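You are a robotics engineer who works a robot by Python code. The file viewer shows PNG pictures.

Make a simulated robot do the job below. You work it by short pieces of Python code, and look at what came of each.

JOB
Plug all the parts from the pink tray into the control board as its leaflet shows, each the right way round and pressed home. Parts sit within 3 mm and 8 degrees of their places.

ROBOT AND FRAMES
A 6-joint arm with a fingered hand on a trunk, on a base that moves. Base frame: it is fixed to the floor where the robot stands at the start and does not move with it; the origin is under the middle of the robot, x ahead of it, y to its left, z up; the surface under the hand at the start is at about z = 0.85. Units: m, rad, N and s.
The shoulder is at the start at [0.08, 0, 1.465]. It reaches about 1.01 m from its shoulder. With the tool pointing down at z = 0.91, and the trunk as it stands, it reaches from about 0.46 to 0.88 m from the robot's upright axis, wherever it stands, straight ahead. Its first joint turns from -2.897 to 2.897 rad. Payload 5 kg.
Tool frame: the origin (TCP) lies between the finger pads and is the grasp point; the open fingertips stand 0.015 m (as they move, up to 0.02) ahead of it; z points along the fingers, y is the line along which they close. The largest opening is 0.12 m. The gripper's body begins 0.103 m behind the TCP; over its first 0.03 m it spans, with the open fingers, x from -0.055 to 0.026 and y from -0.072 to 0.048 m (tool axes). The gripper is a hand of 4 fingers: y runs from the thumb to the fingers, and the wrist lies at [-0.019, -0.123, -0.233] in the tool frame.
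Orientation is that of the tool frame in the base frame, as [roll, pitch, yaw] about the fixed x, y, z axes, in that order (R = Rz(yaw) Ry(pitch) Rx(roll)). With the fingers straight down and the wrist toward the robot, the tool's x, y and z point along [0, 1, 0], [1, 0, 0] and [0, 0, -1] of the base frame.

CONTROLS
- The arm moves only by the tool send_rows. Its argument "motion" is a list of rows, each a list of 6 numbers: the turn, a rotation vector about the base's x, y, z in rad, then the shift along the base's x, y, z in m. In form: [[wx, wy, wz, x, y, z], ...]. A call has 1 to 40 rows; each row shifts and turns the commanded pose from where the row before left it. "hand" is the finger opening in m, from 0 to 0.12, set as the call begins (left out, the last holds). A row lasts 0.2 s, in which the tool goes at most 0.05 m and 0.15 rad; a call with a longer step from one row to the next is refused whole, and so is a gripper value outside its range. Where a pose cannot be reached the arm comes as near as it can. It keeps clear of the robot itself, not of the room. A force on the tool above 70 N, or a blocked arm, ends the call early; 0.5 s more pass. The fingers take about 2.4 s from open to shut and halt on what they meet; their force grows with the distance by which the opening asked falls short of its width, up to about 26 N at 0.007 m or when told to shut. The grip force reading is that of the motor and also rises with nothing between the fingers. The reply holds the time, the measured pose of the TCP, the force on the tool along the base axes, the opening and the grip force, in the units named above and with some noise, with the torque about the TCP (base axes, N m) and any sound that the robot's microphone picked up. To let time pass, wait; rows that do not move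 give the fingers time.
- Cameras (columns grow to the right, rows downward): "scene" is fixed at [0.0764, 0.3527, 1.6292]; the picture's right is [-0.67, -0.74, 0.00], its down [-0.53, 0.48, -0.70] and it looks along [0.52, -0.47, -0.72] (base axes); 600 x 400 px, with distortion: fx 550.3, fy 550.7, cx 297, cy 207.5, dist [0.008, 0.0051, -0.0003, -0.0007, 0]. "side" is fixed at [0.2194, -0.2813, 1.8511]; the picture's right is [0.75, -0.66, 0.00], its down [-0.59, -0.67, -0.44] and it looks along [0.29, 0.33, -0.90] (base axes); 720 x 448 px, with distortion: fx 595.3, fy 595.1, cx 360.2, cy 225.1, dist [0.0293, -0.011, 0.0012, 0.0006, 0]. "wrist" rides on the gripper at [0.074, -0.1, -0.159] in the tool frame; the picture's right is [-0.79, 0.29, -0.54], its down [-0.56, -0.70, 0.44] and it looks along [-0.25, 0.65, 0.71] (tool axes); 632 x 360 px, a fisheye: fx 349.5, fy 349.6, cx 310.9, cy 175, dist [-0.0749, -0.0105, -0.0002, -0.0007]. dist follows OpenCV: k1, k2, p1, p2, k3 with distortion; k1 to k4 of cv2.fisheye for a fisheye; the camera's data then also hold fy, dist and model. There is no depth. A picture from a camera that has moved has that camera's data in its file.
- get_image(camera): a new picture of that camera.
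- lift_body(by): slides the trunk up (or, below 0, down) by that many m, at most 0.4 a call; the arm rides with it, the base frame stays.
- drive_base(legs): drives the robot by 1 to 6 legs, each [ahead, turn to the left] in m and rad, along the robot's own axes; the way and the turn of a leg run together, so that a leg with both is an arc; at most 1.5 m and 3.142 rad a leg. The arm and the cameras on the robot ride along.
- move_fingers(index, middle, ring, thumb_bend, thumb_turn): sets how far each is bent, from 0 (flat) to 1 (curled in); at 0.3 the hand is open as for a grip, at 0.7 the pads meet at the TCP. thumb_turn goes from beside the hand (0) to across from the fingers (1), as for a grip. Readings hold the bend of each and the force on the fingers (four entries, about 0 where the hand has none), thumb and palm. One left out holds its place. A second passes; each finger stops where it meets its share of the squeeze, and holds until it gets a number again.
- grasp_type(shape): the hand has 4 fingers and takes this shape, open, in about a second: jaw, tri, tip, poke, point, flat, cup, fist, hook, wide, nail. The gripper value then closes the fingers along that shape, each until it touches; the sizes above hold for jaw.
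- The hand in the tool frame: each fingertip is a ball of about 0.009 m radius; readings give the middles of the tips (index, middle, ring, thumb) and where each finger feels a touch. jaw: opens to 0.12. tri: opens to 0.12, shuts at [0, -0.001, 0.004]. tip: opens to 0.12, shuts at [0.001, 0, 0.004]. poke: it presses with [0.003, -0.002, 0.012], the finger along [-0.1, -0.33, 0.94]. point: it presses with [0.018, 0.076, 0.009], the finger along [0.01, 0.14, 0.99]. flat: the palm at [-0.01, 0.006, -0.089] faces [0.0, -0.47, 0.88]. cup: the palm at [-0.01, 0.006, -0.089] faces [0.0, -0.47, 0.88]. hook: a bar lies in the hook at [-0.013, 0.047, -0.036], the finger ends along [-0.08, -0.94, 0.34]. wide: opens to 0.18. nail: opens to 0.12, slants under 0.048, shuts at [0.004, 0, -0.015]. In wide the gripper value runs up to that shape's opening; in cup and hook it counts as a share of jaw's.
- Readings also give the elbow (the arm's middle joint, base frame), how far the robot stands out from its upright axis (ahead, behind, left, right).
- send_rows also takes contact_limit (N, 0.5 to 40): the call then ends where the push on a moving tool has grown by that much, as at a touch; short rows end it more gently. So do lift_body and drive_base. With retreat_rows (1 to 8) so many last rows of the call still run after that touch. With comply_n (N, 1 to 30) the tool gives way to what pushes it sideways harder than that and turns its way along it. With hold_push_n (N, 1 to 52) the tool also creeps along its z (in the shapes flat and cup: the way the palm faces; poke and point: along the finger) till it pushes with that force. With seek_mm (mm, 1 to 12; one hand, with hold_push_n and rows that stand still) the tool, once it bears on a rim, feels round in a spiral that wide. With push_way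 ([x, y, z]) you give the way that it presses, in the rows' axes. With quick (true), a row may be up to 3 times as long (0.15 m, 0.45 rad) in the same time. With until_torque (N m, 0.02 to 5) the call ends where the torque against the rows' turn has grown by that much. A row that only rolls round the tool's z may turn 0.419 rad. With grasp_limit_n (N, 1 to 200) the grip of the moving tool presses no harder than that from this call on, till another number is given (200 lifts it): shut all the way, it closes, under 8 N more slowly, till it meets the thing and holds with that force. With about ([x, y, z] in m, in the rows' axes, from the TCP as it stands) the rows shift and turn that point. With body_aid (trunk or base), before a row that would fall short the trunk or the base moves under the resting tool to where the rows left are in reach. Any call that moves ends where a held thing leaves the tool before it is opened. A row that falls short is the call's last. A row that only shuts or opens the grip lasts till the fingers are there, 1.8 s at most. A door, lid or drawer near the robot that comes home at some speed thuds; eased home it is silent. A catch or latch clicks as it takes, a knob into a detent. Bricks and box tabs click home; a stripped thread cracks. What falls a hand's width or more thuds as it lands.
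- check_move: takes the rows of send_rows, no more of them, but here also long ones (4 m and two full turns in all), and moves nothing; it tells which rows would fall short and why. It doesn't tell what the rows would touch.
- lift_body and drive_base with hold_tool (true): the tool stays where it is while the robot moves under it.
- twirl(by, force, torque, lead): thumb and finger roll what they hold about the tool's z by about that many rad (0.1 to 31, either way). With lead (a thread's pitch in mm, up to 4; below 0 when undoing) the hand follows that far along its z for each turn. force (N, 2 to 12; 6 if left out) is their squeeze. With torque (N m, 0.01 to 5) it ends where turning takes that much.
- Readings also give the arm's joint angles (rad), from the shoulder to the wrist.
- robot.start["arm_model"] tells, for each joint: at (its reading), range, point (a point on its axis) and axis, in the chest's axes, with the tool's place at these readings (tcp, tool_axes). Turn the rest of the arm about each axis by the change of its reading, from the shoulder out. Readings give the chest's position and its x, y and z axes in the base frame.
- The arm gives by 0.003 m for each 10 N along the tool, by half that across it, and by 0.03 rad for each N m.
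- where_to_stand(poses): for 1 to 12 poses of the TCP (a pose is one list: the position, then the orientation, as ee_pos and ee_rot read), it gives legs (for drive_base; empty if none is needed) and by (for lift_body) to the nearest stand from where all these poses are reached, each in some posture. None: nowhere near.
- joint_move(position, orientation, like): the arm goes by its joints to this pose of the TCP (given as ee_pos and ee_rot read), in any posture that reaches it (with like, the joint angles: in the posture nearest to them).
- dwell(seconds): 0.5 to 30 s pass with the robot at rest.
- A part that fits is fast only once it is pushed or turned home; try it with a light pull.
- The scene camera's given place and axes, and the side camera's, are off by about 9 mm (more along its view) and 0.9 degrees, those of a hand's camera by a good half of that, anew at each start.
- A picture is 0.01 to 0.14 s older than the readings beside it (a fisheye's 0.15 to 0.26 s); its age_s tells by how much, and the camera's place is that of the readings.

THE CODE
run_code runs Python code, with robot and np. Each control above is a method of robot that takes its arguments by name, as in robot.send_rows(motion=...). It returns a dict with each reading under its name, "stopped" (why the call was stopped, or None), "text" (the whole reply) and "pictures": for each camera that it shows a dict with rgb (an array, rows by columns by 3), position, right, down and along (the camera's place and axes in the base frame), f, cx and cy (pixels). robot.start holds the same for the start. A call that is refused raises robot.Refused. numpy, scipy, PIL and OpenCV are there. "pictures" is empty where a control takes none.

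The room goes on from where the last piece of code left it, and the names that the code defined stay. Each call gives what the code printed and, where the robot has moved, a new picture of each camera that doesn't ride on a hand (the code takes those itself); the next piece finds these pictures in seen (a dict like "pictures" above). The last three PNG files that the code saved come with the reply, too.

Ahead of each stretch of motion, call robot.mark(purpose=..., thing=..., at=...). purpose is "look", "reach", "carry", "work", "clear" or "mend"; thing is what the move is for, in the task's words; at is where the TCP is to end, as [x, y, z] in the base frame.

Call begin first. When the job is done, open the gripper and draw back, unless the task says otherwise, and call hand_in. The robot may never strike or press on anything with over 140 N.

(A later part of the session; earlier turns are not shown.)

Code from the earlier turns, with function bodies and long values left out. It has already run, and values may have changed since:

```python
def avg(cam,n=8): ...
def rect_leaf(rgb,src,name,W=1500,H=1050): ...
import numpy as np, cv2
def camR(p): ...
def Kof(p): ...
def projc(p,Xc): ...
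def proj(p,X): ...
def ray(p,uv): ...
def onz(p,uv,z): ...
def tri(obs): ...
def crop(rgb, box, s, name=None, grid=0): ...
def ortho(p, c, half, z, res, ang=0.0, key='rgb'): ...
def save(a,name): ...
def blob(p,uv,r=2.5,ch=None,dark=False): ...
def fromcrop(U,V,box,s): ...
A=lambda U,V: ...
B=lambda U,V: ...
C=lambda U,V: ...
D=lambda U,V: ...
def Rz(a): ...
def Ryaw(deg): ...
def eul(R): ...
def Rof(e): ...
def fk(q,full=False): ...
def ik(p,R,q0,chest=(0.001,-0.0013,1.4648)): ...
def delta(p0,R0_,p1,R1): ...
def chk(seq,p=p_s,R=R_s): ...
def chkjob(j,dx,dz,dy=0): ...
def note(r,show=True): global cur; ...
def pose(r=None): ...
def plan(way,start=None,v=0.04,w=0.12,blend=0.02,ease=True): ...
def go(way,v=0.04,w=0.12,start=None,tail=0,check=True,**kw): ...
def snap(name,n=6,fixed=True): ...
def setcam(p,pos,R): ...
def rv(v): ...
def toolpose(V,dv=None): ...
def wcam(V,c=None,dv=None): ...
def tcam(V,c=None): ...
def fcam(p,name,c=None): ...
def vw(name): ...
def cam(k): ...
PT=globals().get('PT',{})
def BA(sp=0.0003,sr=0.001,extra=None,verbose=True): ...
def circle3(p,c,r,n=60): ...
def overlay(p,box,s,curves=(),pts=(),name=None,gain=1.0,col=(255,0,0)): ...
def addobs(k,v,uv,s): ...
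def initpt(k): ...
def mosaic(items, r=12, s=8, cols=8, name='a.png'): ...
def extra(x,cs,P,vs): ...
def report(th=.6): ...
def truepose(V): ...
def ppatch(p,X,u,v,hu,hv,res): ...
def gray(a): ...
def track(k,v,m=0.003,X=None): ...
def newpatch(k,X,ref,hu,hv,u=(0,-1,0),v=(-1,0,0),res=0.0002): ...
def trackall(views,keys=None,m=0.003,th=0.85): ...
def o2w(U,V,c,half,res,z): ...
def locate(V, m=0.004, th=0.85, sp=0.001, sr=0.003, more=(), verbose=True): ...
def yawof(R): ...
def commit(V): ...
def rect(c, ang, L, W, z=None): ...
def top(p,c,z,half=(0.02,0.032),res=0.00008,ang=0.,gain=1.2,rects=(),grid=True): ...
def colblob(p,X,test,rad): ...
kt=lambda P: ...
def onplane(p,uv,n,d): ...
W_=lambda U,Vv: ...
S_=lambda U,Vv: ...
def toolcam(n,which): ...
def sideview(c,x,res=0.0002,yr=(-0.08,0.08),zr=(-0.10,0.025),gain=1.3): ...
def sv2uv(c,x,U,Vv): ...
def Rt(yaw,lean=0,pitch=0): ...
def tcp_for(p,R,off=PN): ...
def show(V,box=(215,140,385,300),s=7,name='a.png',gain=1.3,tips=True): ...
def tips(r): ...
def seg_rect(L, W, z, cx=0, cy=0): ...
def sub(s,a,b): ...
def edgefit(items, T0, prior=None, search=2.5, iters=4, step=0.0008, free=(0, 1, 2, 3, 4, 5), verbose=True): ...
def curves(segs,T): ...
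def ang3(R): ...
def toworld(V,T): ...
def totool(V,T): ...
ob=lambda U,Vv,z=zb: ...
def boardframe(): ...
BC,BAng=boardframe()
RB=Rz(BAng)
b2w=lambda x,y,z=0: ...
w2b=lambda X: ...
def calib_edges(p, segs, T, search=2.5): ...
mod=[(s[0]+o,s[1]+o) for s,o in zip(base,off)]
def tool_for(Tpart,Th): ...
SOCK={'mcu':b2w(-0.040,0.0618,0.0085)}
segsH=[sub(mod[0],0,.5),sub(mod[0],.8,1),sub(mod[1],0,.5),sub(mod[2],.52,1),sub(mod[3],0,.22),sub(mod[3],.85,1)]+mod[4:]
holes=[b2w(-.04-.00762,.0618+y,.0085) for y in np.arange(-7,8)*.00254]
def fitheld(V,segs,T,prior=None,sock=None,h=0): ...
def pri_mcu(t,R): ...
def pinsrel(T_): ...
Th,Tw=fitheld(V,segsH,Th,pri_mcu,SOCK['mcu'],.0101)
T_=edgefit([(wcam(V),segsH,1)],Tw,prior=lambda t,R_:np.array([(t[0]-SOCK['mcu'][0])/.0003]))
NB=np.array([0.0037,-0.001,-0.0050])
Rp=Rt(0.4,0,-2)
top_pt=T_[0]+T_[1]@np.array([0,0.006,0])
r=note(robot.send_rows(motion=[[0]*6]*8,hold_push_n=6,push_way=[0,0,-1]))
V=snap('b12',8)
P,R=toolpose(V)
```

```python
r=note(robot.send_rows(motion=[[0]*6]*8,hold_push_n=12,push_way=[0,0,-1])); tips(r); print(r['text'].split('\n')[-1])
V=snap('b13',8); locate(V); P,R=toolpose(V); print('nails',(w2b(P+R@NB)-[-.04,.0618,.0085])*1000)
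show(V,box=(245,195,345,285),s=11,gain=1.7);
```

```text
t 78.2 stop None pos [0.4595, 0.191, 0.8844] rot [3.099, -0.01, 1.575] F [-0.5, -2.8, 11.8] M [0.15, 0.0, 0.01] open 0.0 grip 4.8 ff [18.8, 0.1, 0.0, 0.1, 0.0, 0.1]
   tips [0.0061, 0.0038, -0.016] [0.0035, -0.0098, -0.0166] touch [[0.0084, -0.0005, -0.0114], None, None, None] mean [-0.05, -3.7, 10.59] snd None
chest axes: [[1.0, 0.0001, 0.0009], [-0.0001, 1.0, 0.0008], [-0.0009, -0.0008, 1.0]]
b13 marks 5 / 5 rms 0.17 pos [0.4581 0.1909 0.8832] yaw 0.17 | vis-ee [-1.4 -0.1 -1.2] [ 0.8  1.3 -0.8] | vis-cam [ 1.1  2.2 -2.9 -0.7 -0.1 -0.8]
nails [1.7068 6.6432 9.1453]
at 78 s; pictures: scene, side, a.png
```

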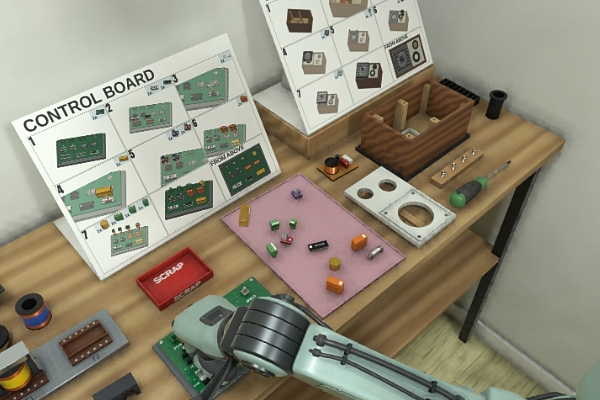

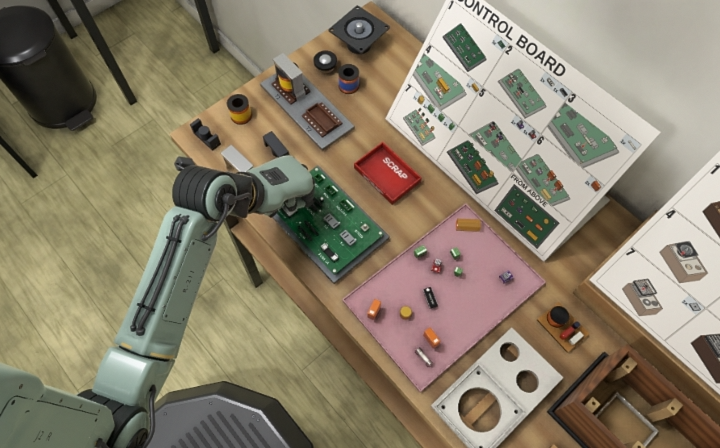

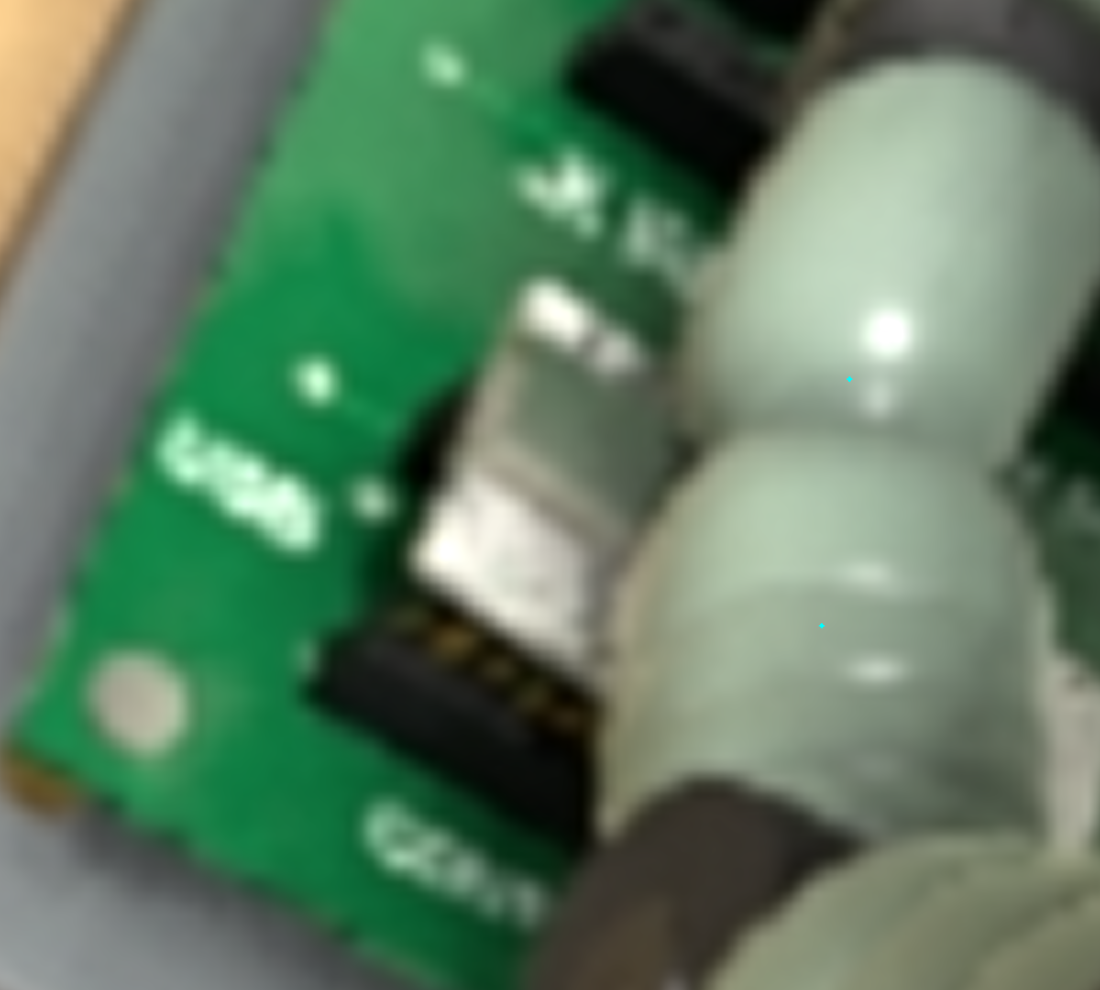

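```python
r=note(robot.send_rows(motion=[[0,0,0,0,-0.0007,0]]*3+[[0]*6]*6,hold_push_n=20,push_way=[0,0,-1])); tips(r); print(r['text'].split('\n')[-1])
V=snap('b14',8); locate(V); P,R=toolpose(V); print('nails',(w2b(P+R@NB)-[-.04,.0618,.0085])*1000)
show(V,box=(245,195,345,285),s=11,gain=1.7);
ims=[top(cam(n),SOCK['mcu']+[0,0.012,0],SOCK['mcu'][2],half=(0.018,0.018),res=0.00006,ang=np.degrees(BAng),gain=2.0) for n in ['b11','b13','b14']]
save(np.hstack(ims),'b.png')
```

```text
t 80.3 stop None pos [0.4589, 0.189, 0.877] rot [3.097, -0.013, 1.574] F [-2.5, -0.9, 19.2] M [0.14, 0.02, -0.03] open 0.0 grip 5.2 ff [14.2, 0.1, 0.0, 0.1, 15.8, 0.0]
   tips [0.0061, 0.0051, -0.0156] [0.0042, -0.0102, -0.0176] touch [[0.0086, 0.003, -0.0106], None, None, [0.0028, -0.0074, -0.0104]] mean [-1.9, -1.57, 15.65] snd None
heard: snap
b14 marks 5 / 5 rms 0.13 pos [0.4574 0.1896 0.8752] yaw 0.14 | vis-ee [-1.5  0.6 -1.8] [ 0.1  1.2 -0.2] | vis-cam [ 3.4  2.  -3.   0.1  1.6 -1. ]
nails [1.0394 5.3076 1.2231]
at 80 s; pictures: scene, side, a.png, b.png
```

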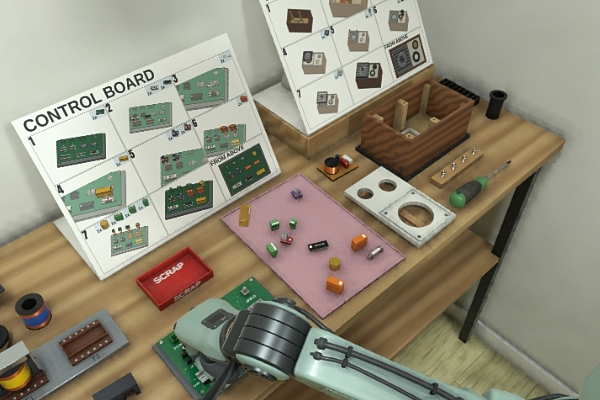

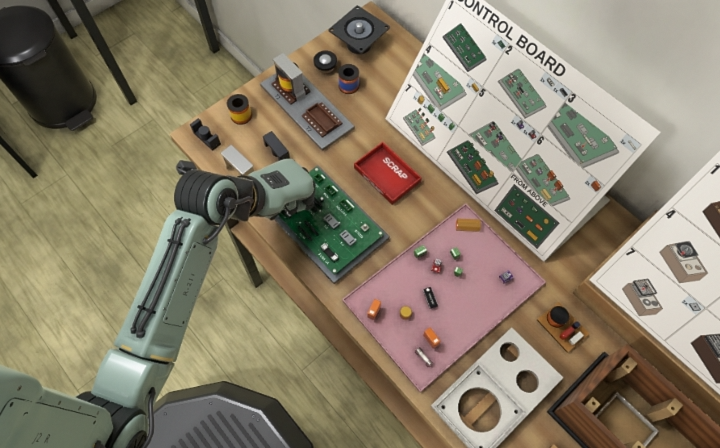

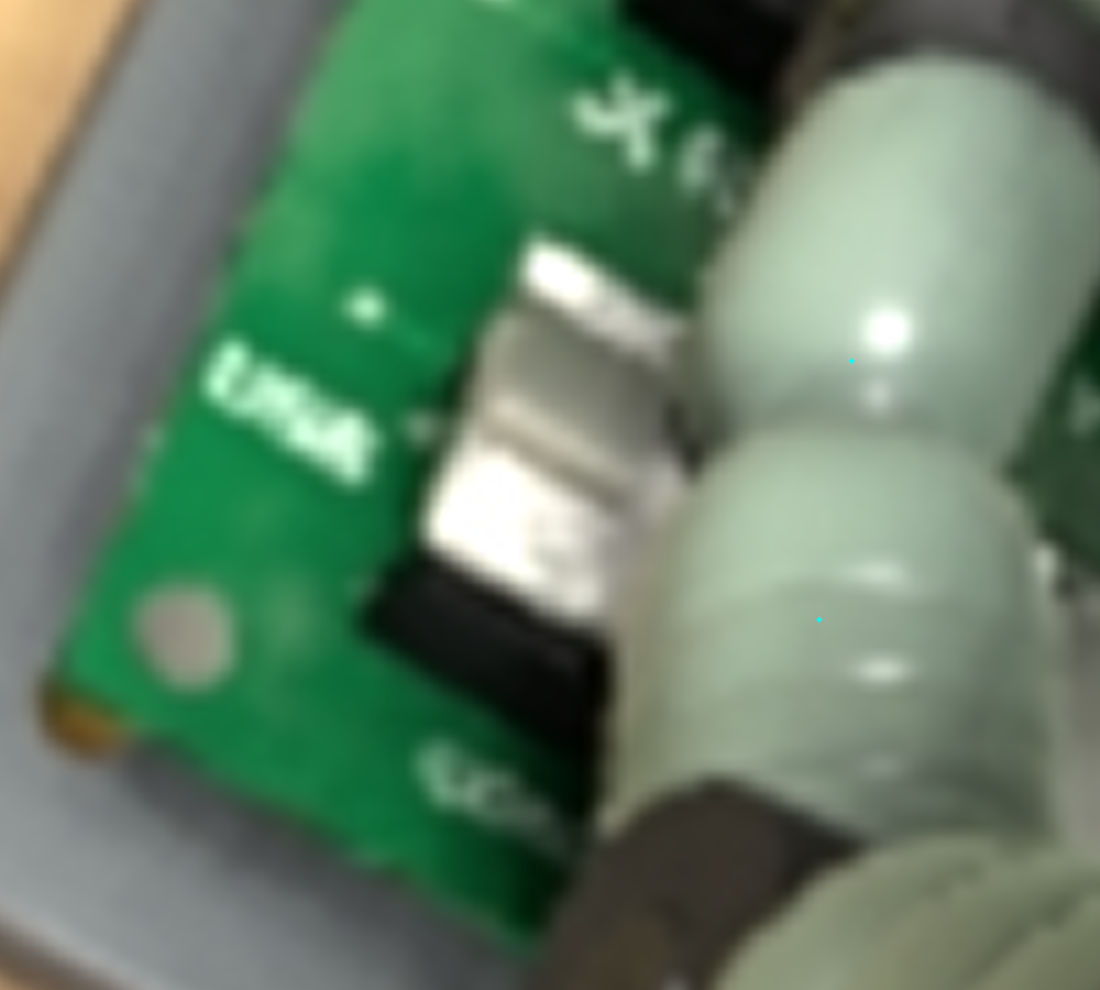

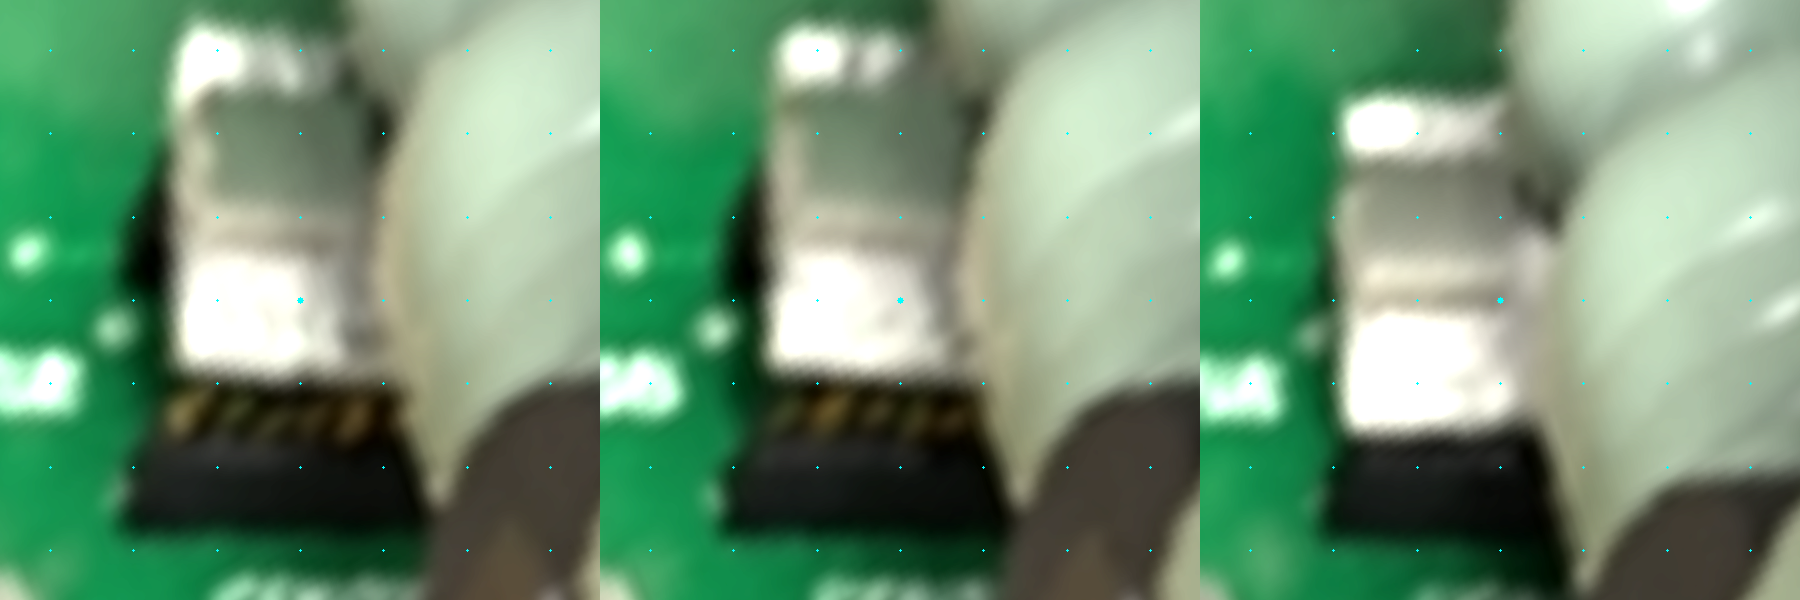

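```python
robot.mark(purpose='clear',thing='controller module',at=[0.465,0.14,0.915])
def tips(r): print('   tips',r['fingertips'][0],r['fingertips'][3],'touch',r.get('touch'),'mean',r.get('mean force'),'heard',r.get('heard'))
P,R=toolpose(V); P=P+[0.001,0,-0.0058]   # the aim lies deeper than the tool under 19 N
R1=Rt(-4,0,0)
r=go([(P+[0,0,0.018],R),((0.460,0.175,0.905),R1),((0.465,0.135,0.918),R1)],v=0.02,start=(P,R),tail=3,hand=0.025); tips(r)
V=snap('b15',8); locate(V)
full=[mod[0],mod[1],mod[2],sub(mod[3],0,.22),sub(mod[3],.85,1)]+mod[4:]
T_=edgefit([(wcam(V),full,1)],(SOCK['mcu']+[0,0,.0041],RB),prior=lambda t,R_:np.array([(t[0]-SOCK['mcu'][0])/.0003])); print((w2b(T_[0])-[-.04,.0618,.0085])*1000,ang3(T_[1]))
u=proj(wcam(V),T_[0]); overlay(wcam(V),(u[0]-55,u[1]-45,u[0]+55,u[1]+45),11,curves(mod,T_),[],'a.png',gain=1.4);
crop(V['wrist']['f32']*1.2,(0,0,632,360),2.4,'b.png');
```

```text
t 82.2 stop None pos [0.4646, 0.1338, 0.9154] rot [-3.135, 0.008, 1.5] F [0.7, 0.7, 0.6] M [0.0, -0.01, -0.03] open 0.0248 grip 0.0 ff [0.1, 0.0, 0.2, 0.0, 0.1, 0.0]
   tips [0.0034, 0.0225, -0.0149] [0.0021, -0.023, -0.016] touch None mean [-0.12, -0.02, 0.02] heard None
b15 marks 16 / 16 rms 0.15 pos [0.4632 0.1345 0.9138] yaw -3.91 | vis-ee [-1.4  0.7 -1.6] [2.8 1.6 2.5] | vis-cam [ 2.6  2.8 -1.4  0.3  0.3 -0.2]
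edges 169 rms 0.16 sd(mrad,mm) [11.3  7.9  5.   0.2  0.1  0.4]
[-0.0637  1.1077  3.8306] [ 0.6 -1.2  1.1]
at 82 s; pictures: scene, side, a.png, b.png
```

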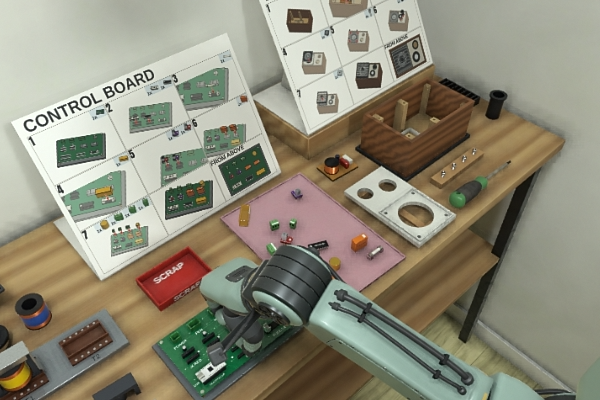

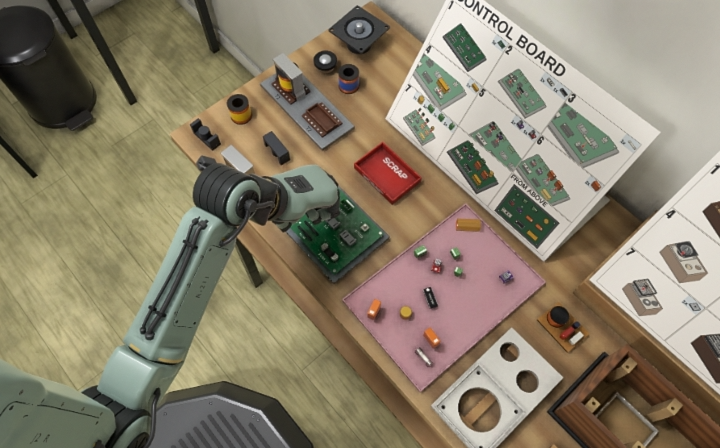

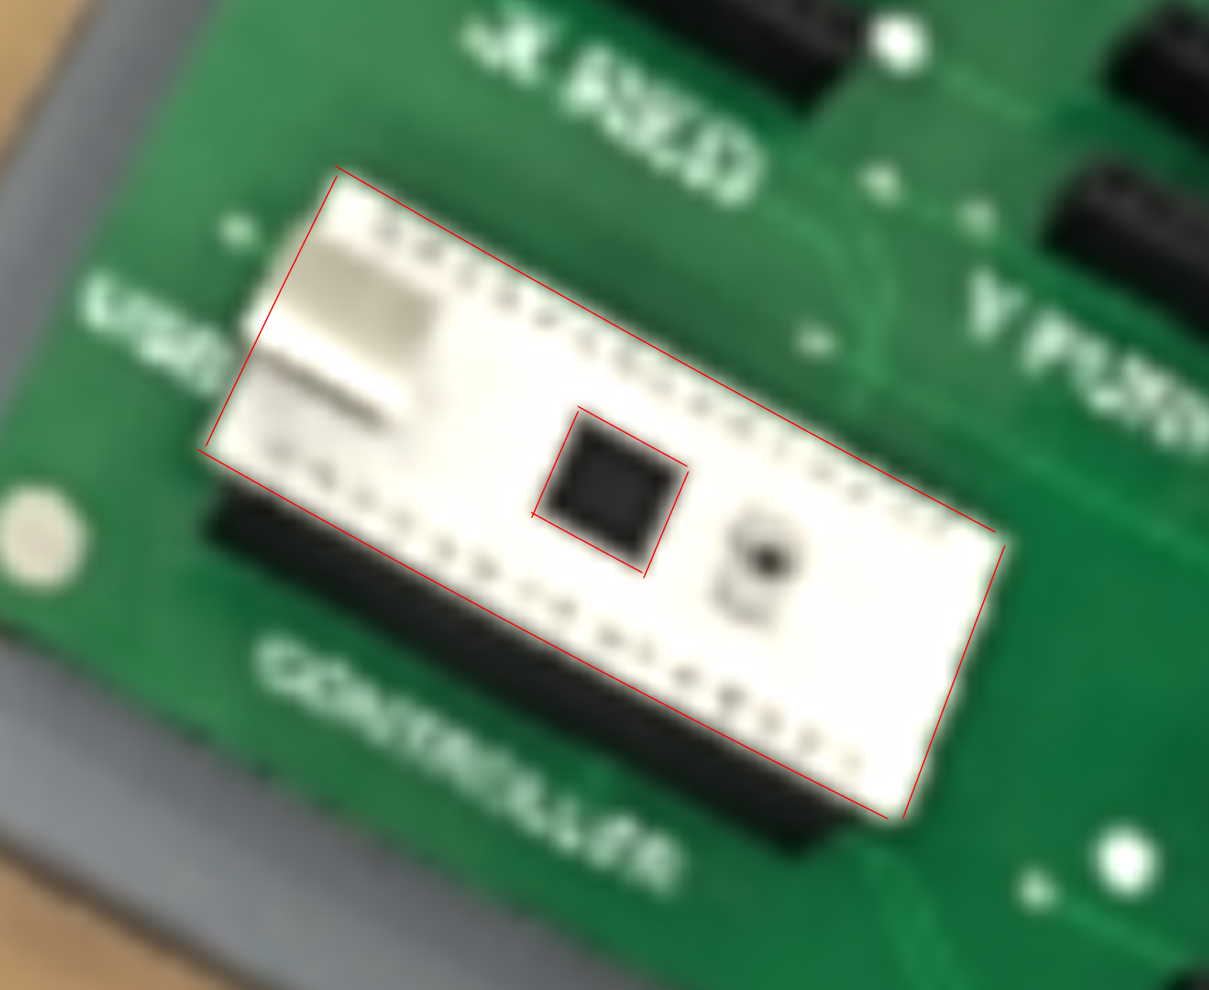

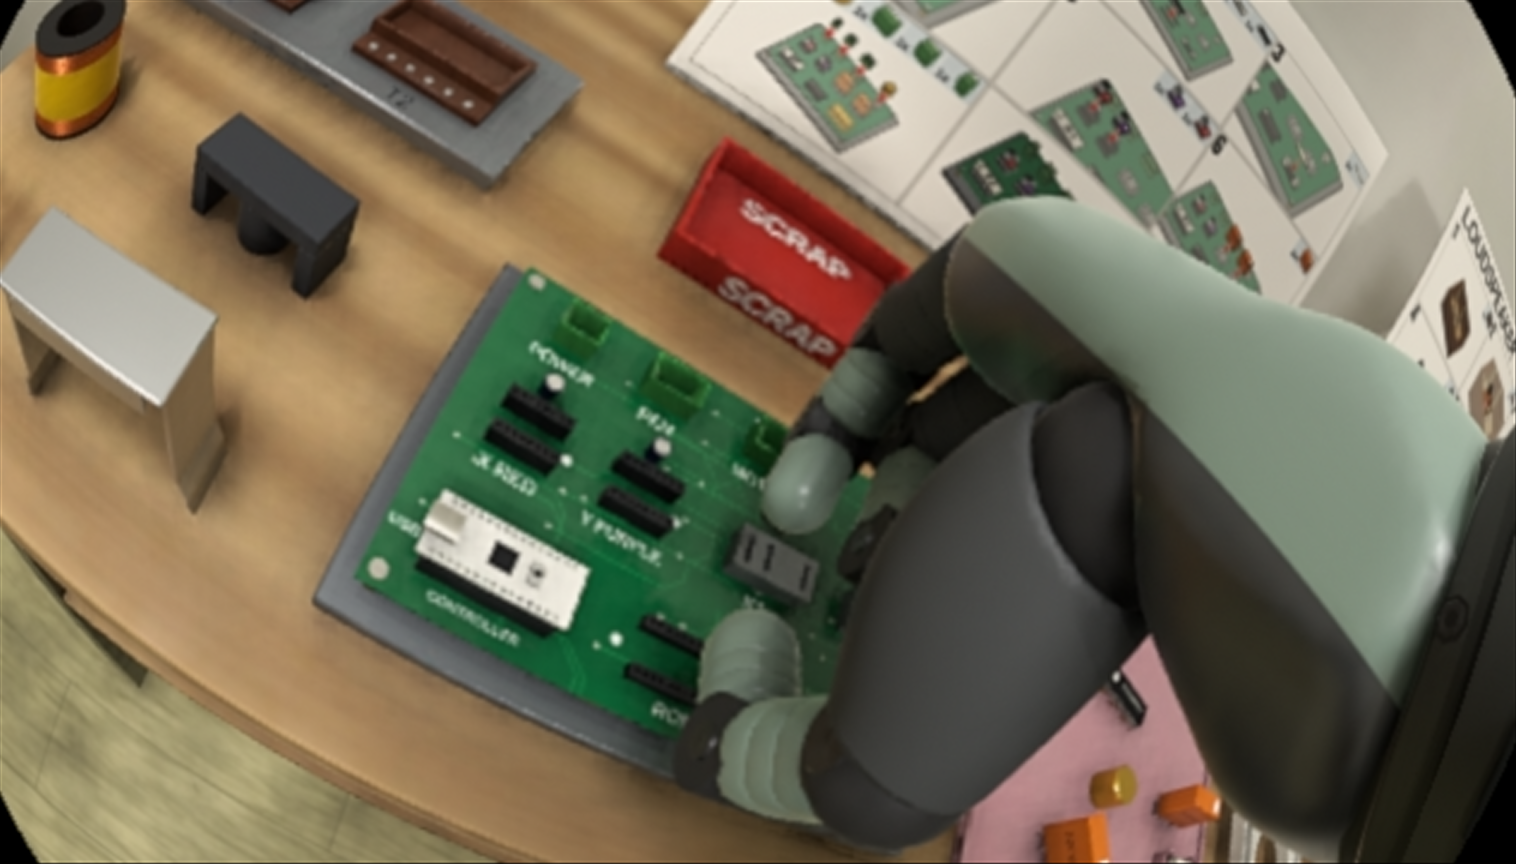

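```python
for n in ['b15','b2','b10','mcu_n1']: commit(vw(n))
BA(sp=.0006,sr=.002,extra=extra)
BC,BAng=boardframe(); RB=Rz(BAng); print(BC,np.degrees(BAng),PT['romdot'])
zt=PT['romdot'][2]-0.0002; ang=-23.7; ax=np.array([-np.sin(np.radians(ang)),np.cos(np.radians(ang)),0]); c=PT['romdot']-0.0146*ax
ims=[top(cam(n),c,zt,half=(0.016,0.026),ang=ang,rects=[(.0356,.013)],gain=1.5) for n in ['nail29','mcu_t5','mcu_n1','side']]
save(np.vstack([np.hstack(ims[:2]),np.hstack(ims[2:])]),'a.png'); print(c)
ims=[top(cam(n),b2w(-0.04,0.0),BC[2]+h,half=(0.016,0.026),ang=np.degrees(BAng),rects=[(.038,.004,.00762,0),(.038,.004,-.00762,0)],gain=g) for n,h,g in [('b1',.005,1.7),('in2b',.005,1.7),('scene',.005,1.3),('side',.005,1.3)]]
save(np.vstack([np.hstack(ims[:2]),np.hstack(ims[2:])]),'b.png')
u=proj(cam('mcu_n1'),c); crop(vw('mcu_n1')['wrist']['f32']*1.5,(u[0]-35,u[1]-35,u[0]+35,u[1]+35),14,'c.png');
```

```text
scene [ 0.6 -2.1  2.6 -5.7  3.8  5.8] sd [2.2 2.7 1.6 2.3 2.  2.2]
side [-5.5  1.  -0.3  1.1 -0.1 -3. ] sd [2.8 3.3 1.4 3.3 2.8 2.3]
wrist [ 2.2 11.5 -2.5 -1.5 -0.5 -2.1] sd [1.6 1.2 1.3 0.6 0.7 0.9]
  scene 40 rms 0.17 
  side 39 rms 0.14 
  b1 19 rms 0.10 [-0.37 -1.19  0.43 -0.25 -1.04  0.81]
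  b15 16 rms 0.12 [ 0.81  0.16  0.06  0.06 -0.25 -0.19]
  b2 6 rms 0.10 [ 0.06  0.1  -0.85 -0.39  1.14 -0.65]
  b10 6 rms 0.09 [-0.03 -0.2  -1.28  0.54 -0.11  0.19]
  in1 28 rms 0.27 [-2.34 -1.99  8.26 -0.51 -0.31  0.47]
  in2b 26 rms 0.24 [ 0.01  1.56 -1.2  -0.1   0.64 -0.65]
  mcu_pre 15 rms 0.05 [ 0.65  0.14 -1.11  1.05 -0.31  0.3 ]
  mcu_grip 12 rms 0.07 [ 0.5  -0.21 -0.45 -0.64 -0.67  0.41]
  mcu_pre2 12 rms 0.07 [-0.1  -0.54 -0.86  0.3   0.55  0.18]
  mcu_t3 12 rms 0.07 [ 0.83  0.27 -0.16 -0.06  0.56 -0.05]
  mcu_t5 14 rms 0.06 [ 1.41  1.54 -0.82 -0.04  0.05 -0.34]
  nail29 19 rms 0.06 [-0.58  0.38 -1.27  0.58 -1.08 -0.38]
  mcu_n1 4 rms 0.08 [ 0.28 -0.35 -0.65 -0.23  0.38  0.55]
  start 11 rms 0.29 [ 0.6   0.4   0.8  -0.24  0.43 -0.11]
extra [-0.2  0.7 -0.4  1.  -0.1 -0.8 -0.2 -0.7 -0.1  0.7  0.1 -0.1 -0.2  0.1 -0.1  0.3 -0.4 -0.2 -0.1  0.7 -0.   0.2 -0.1 -0.1 -0.1  0.1 -0.1  0.1  0.2 -0.1 -0.1
  0.  -0.1  0.2  0.   0.6  0.   0.  -0.1 -0.1  0.2 -0.1 -0.2  0.   0.  -0.3 -0.3 -0.2  0.2 -0.4]
[0.4955 0.1258 0.8708] 0.5126390045639401 [ 0.5435 -0.0959  0.8613]
[ 0.5376 -0.1093  0.8613]
at 82 s; pictures: a.png, b.png, c.png
```

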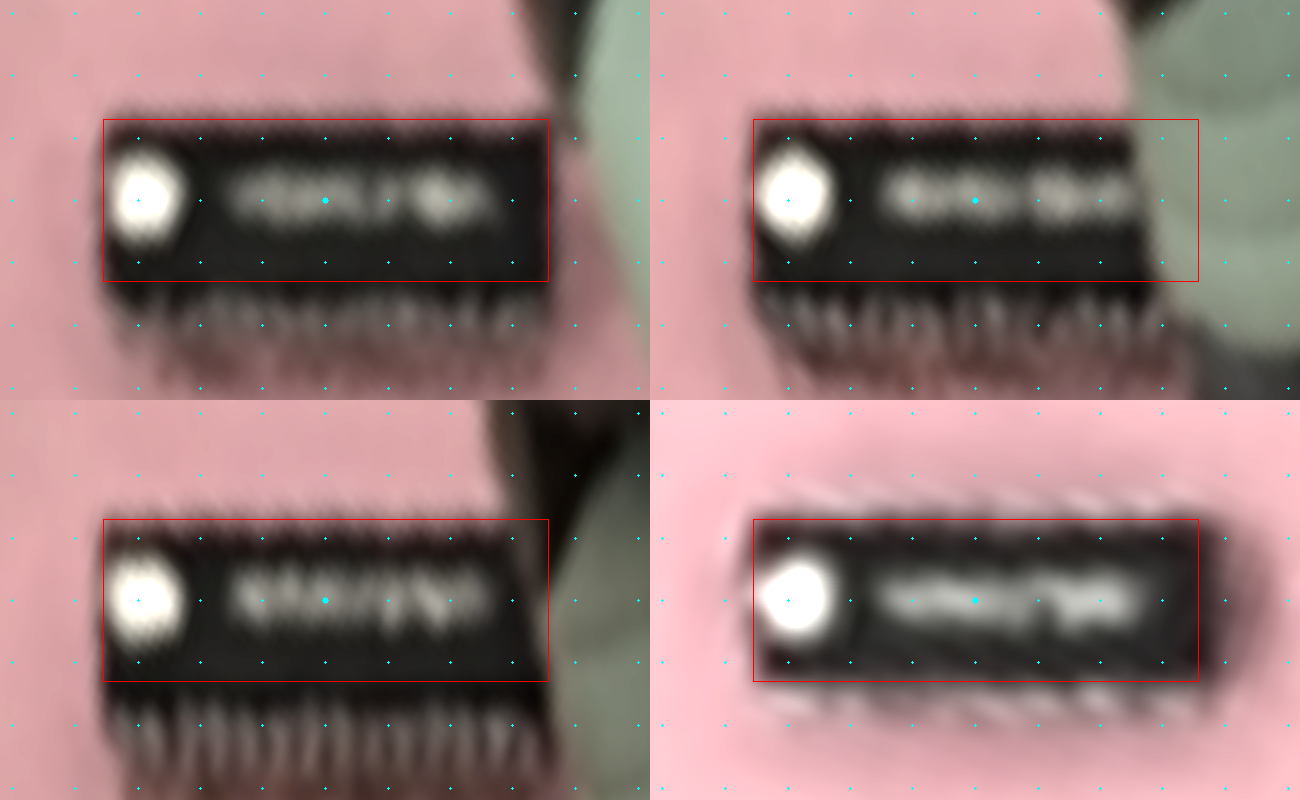

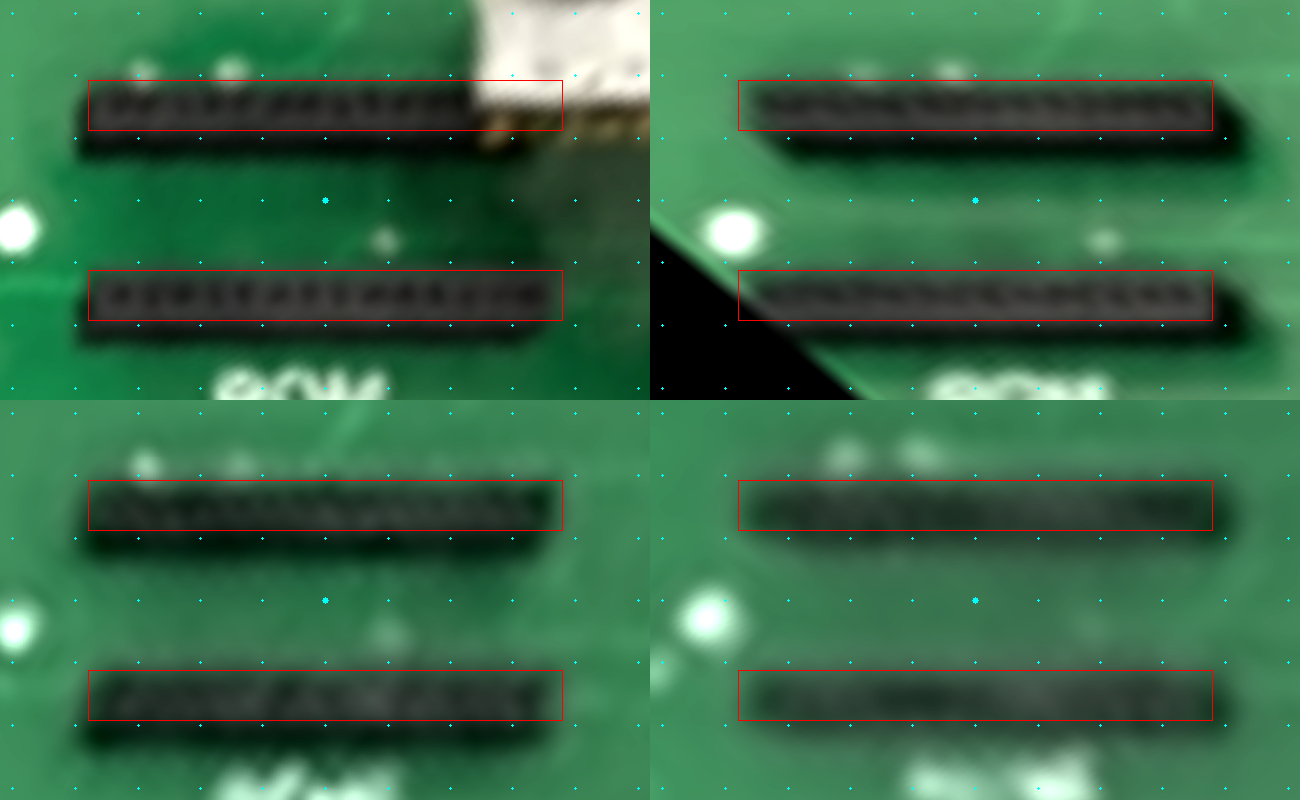

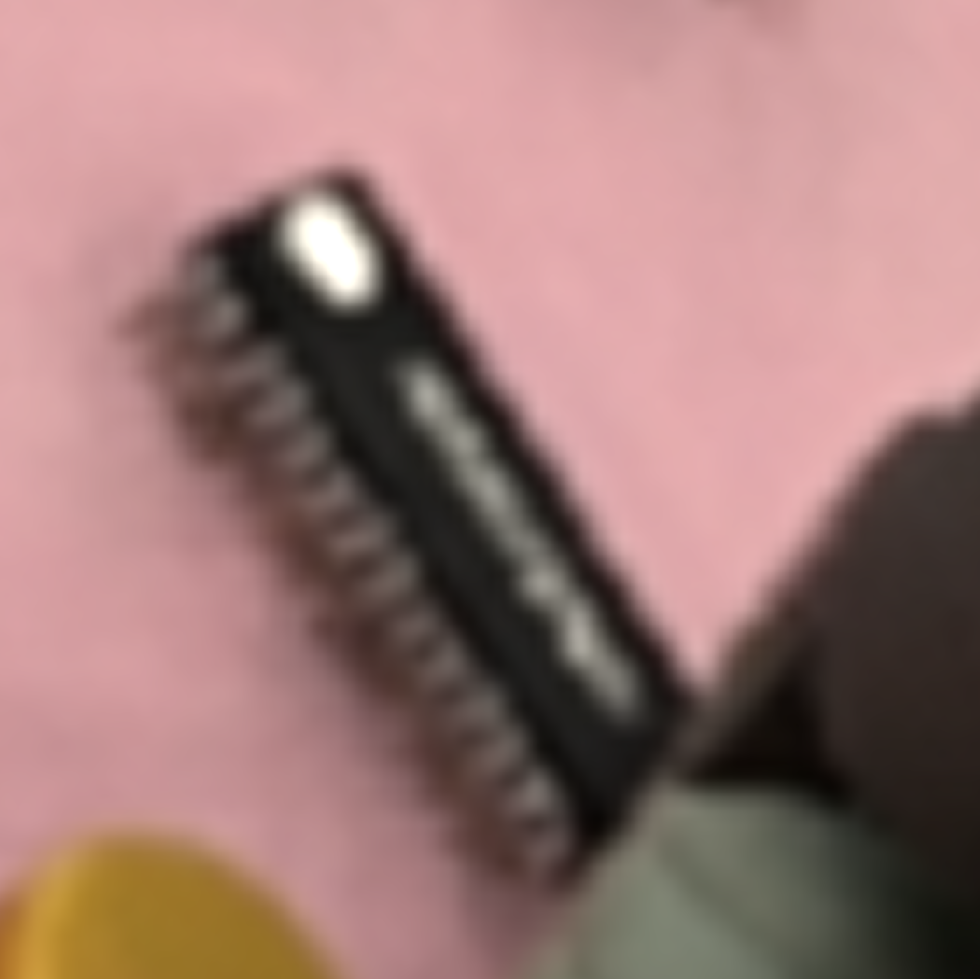

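```python
def multi(c,z,ang,rects,views,half=(0.016,0.016),name='a.png',gain=1.3,res=0.00008,cols=3):
    ims=[top(cam(n),c,z,half=half,ang=ang,rects=rects,gain=gain if '.' not in n and n not in('scene','side') else 1.0,res=res) for n in views]
    for im,n in zip(ims,views): cv2.putText(im,n,(4,14),0,.5,(255,255,0),1)
    while len(ims)%cols: ims.append(ims[0]*0)
    o=np.vstack([np.hstack(ims[i:i+cols]) for i in range(0,len(ims),cols)])
    if name: save(o,name)
    return o
vs=['in1','nail29','mcu_n1','mcu_t5','scene','side']
print(PT['reddot'])
multi((0.5845,-0.075),0.8625,-60,[(.0203,.0152)],vs,half=(0.02,0.02),name='a.png')
multi((0.662,-0.1675),0.8625,85,[(.0203,.0152)],vs,half=(0.02,0.02),name='b.png')
multi((0.607,-0.066),0.871,0,[],['in1','nail29','scene','side'],half=(0.04,0.055),name='c.png',res=0.00015,cols=2);
```

```text
[ 0.5803 -0.078   0.864 ]
at 82 s; pictures: a.png, b.png, c.png
```

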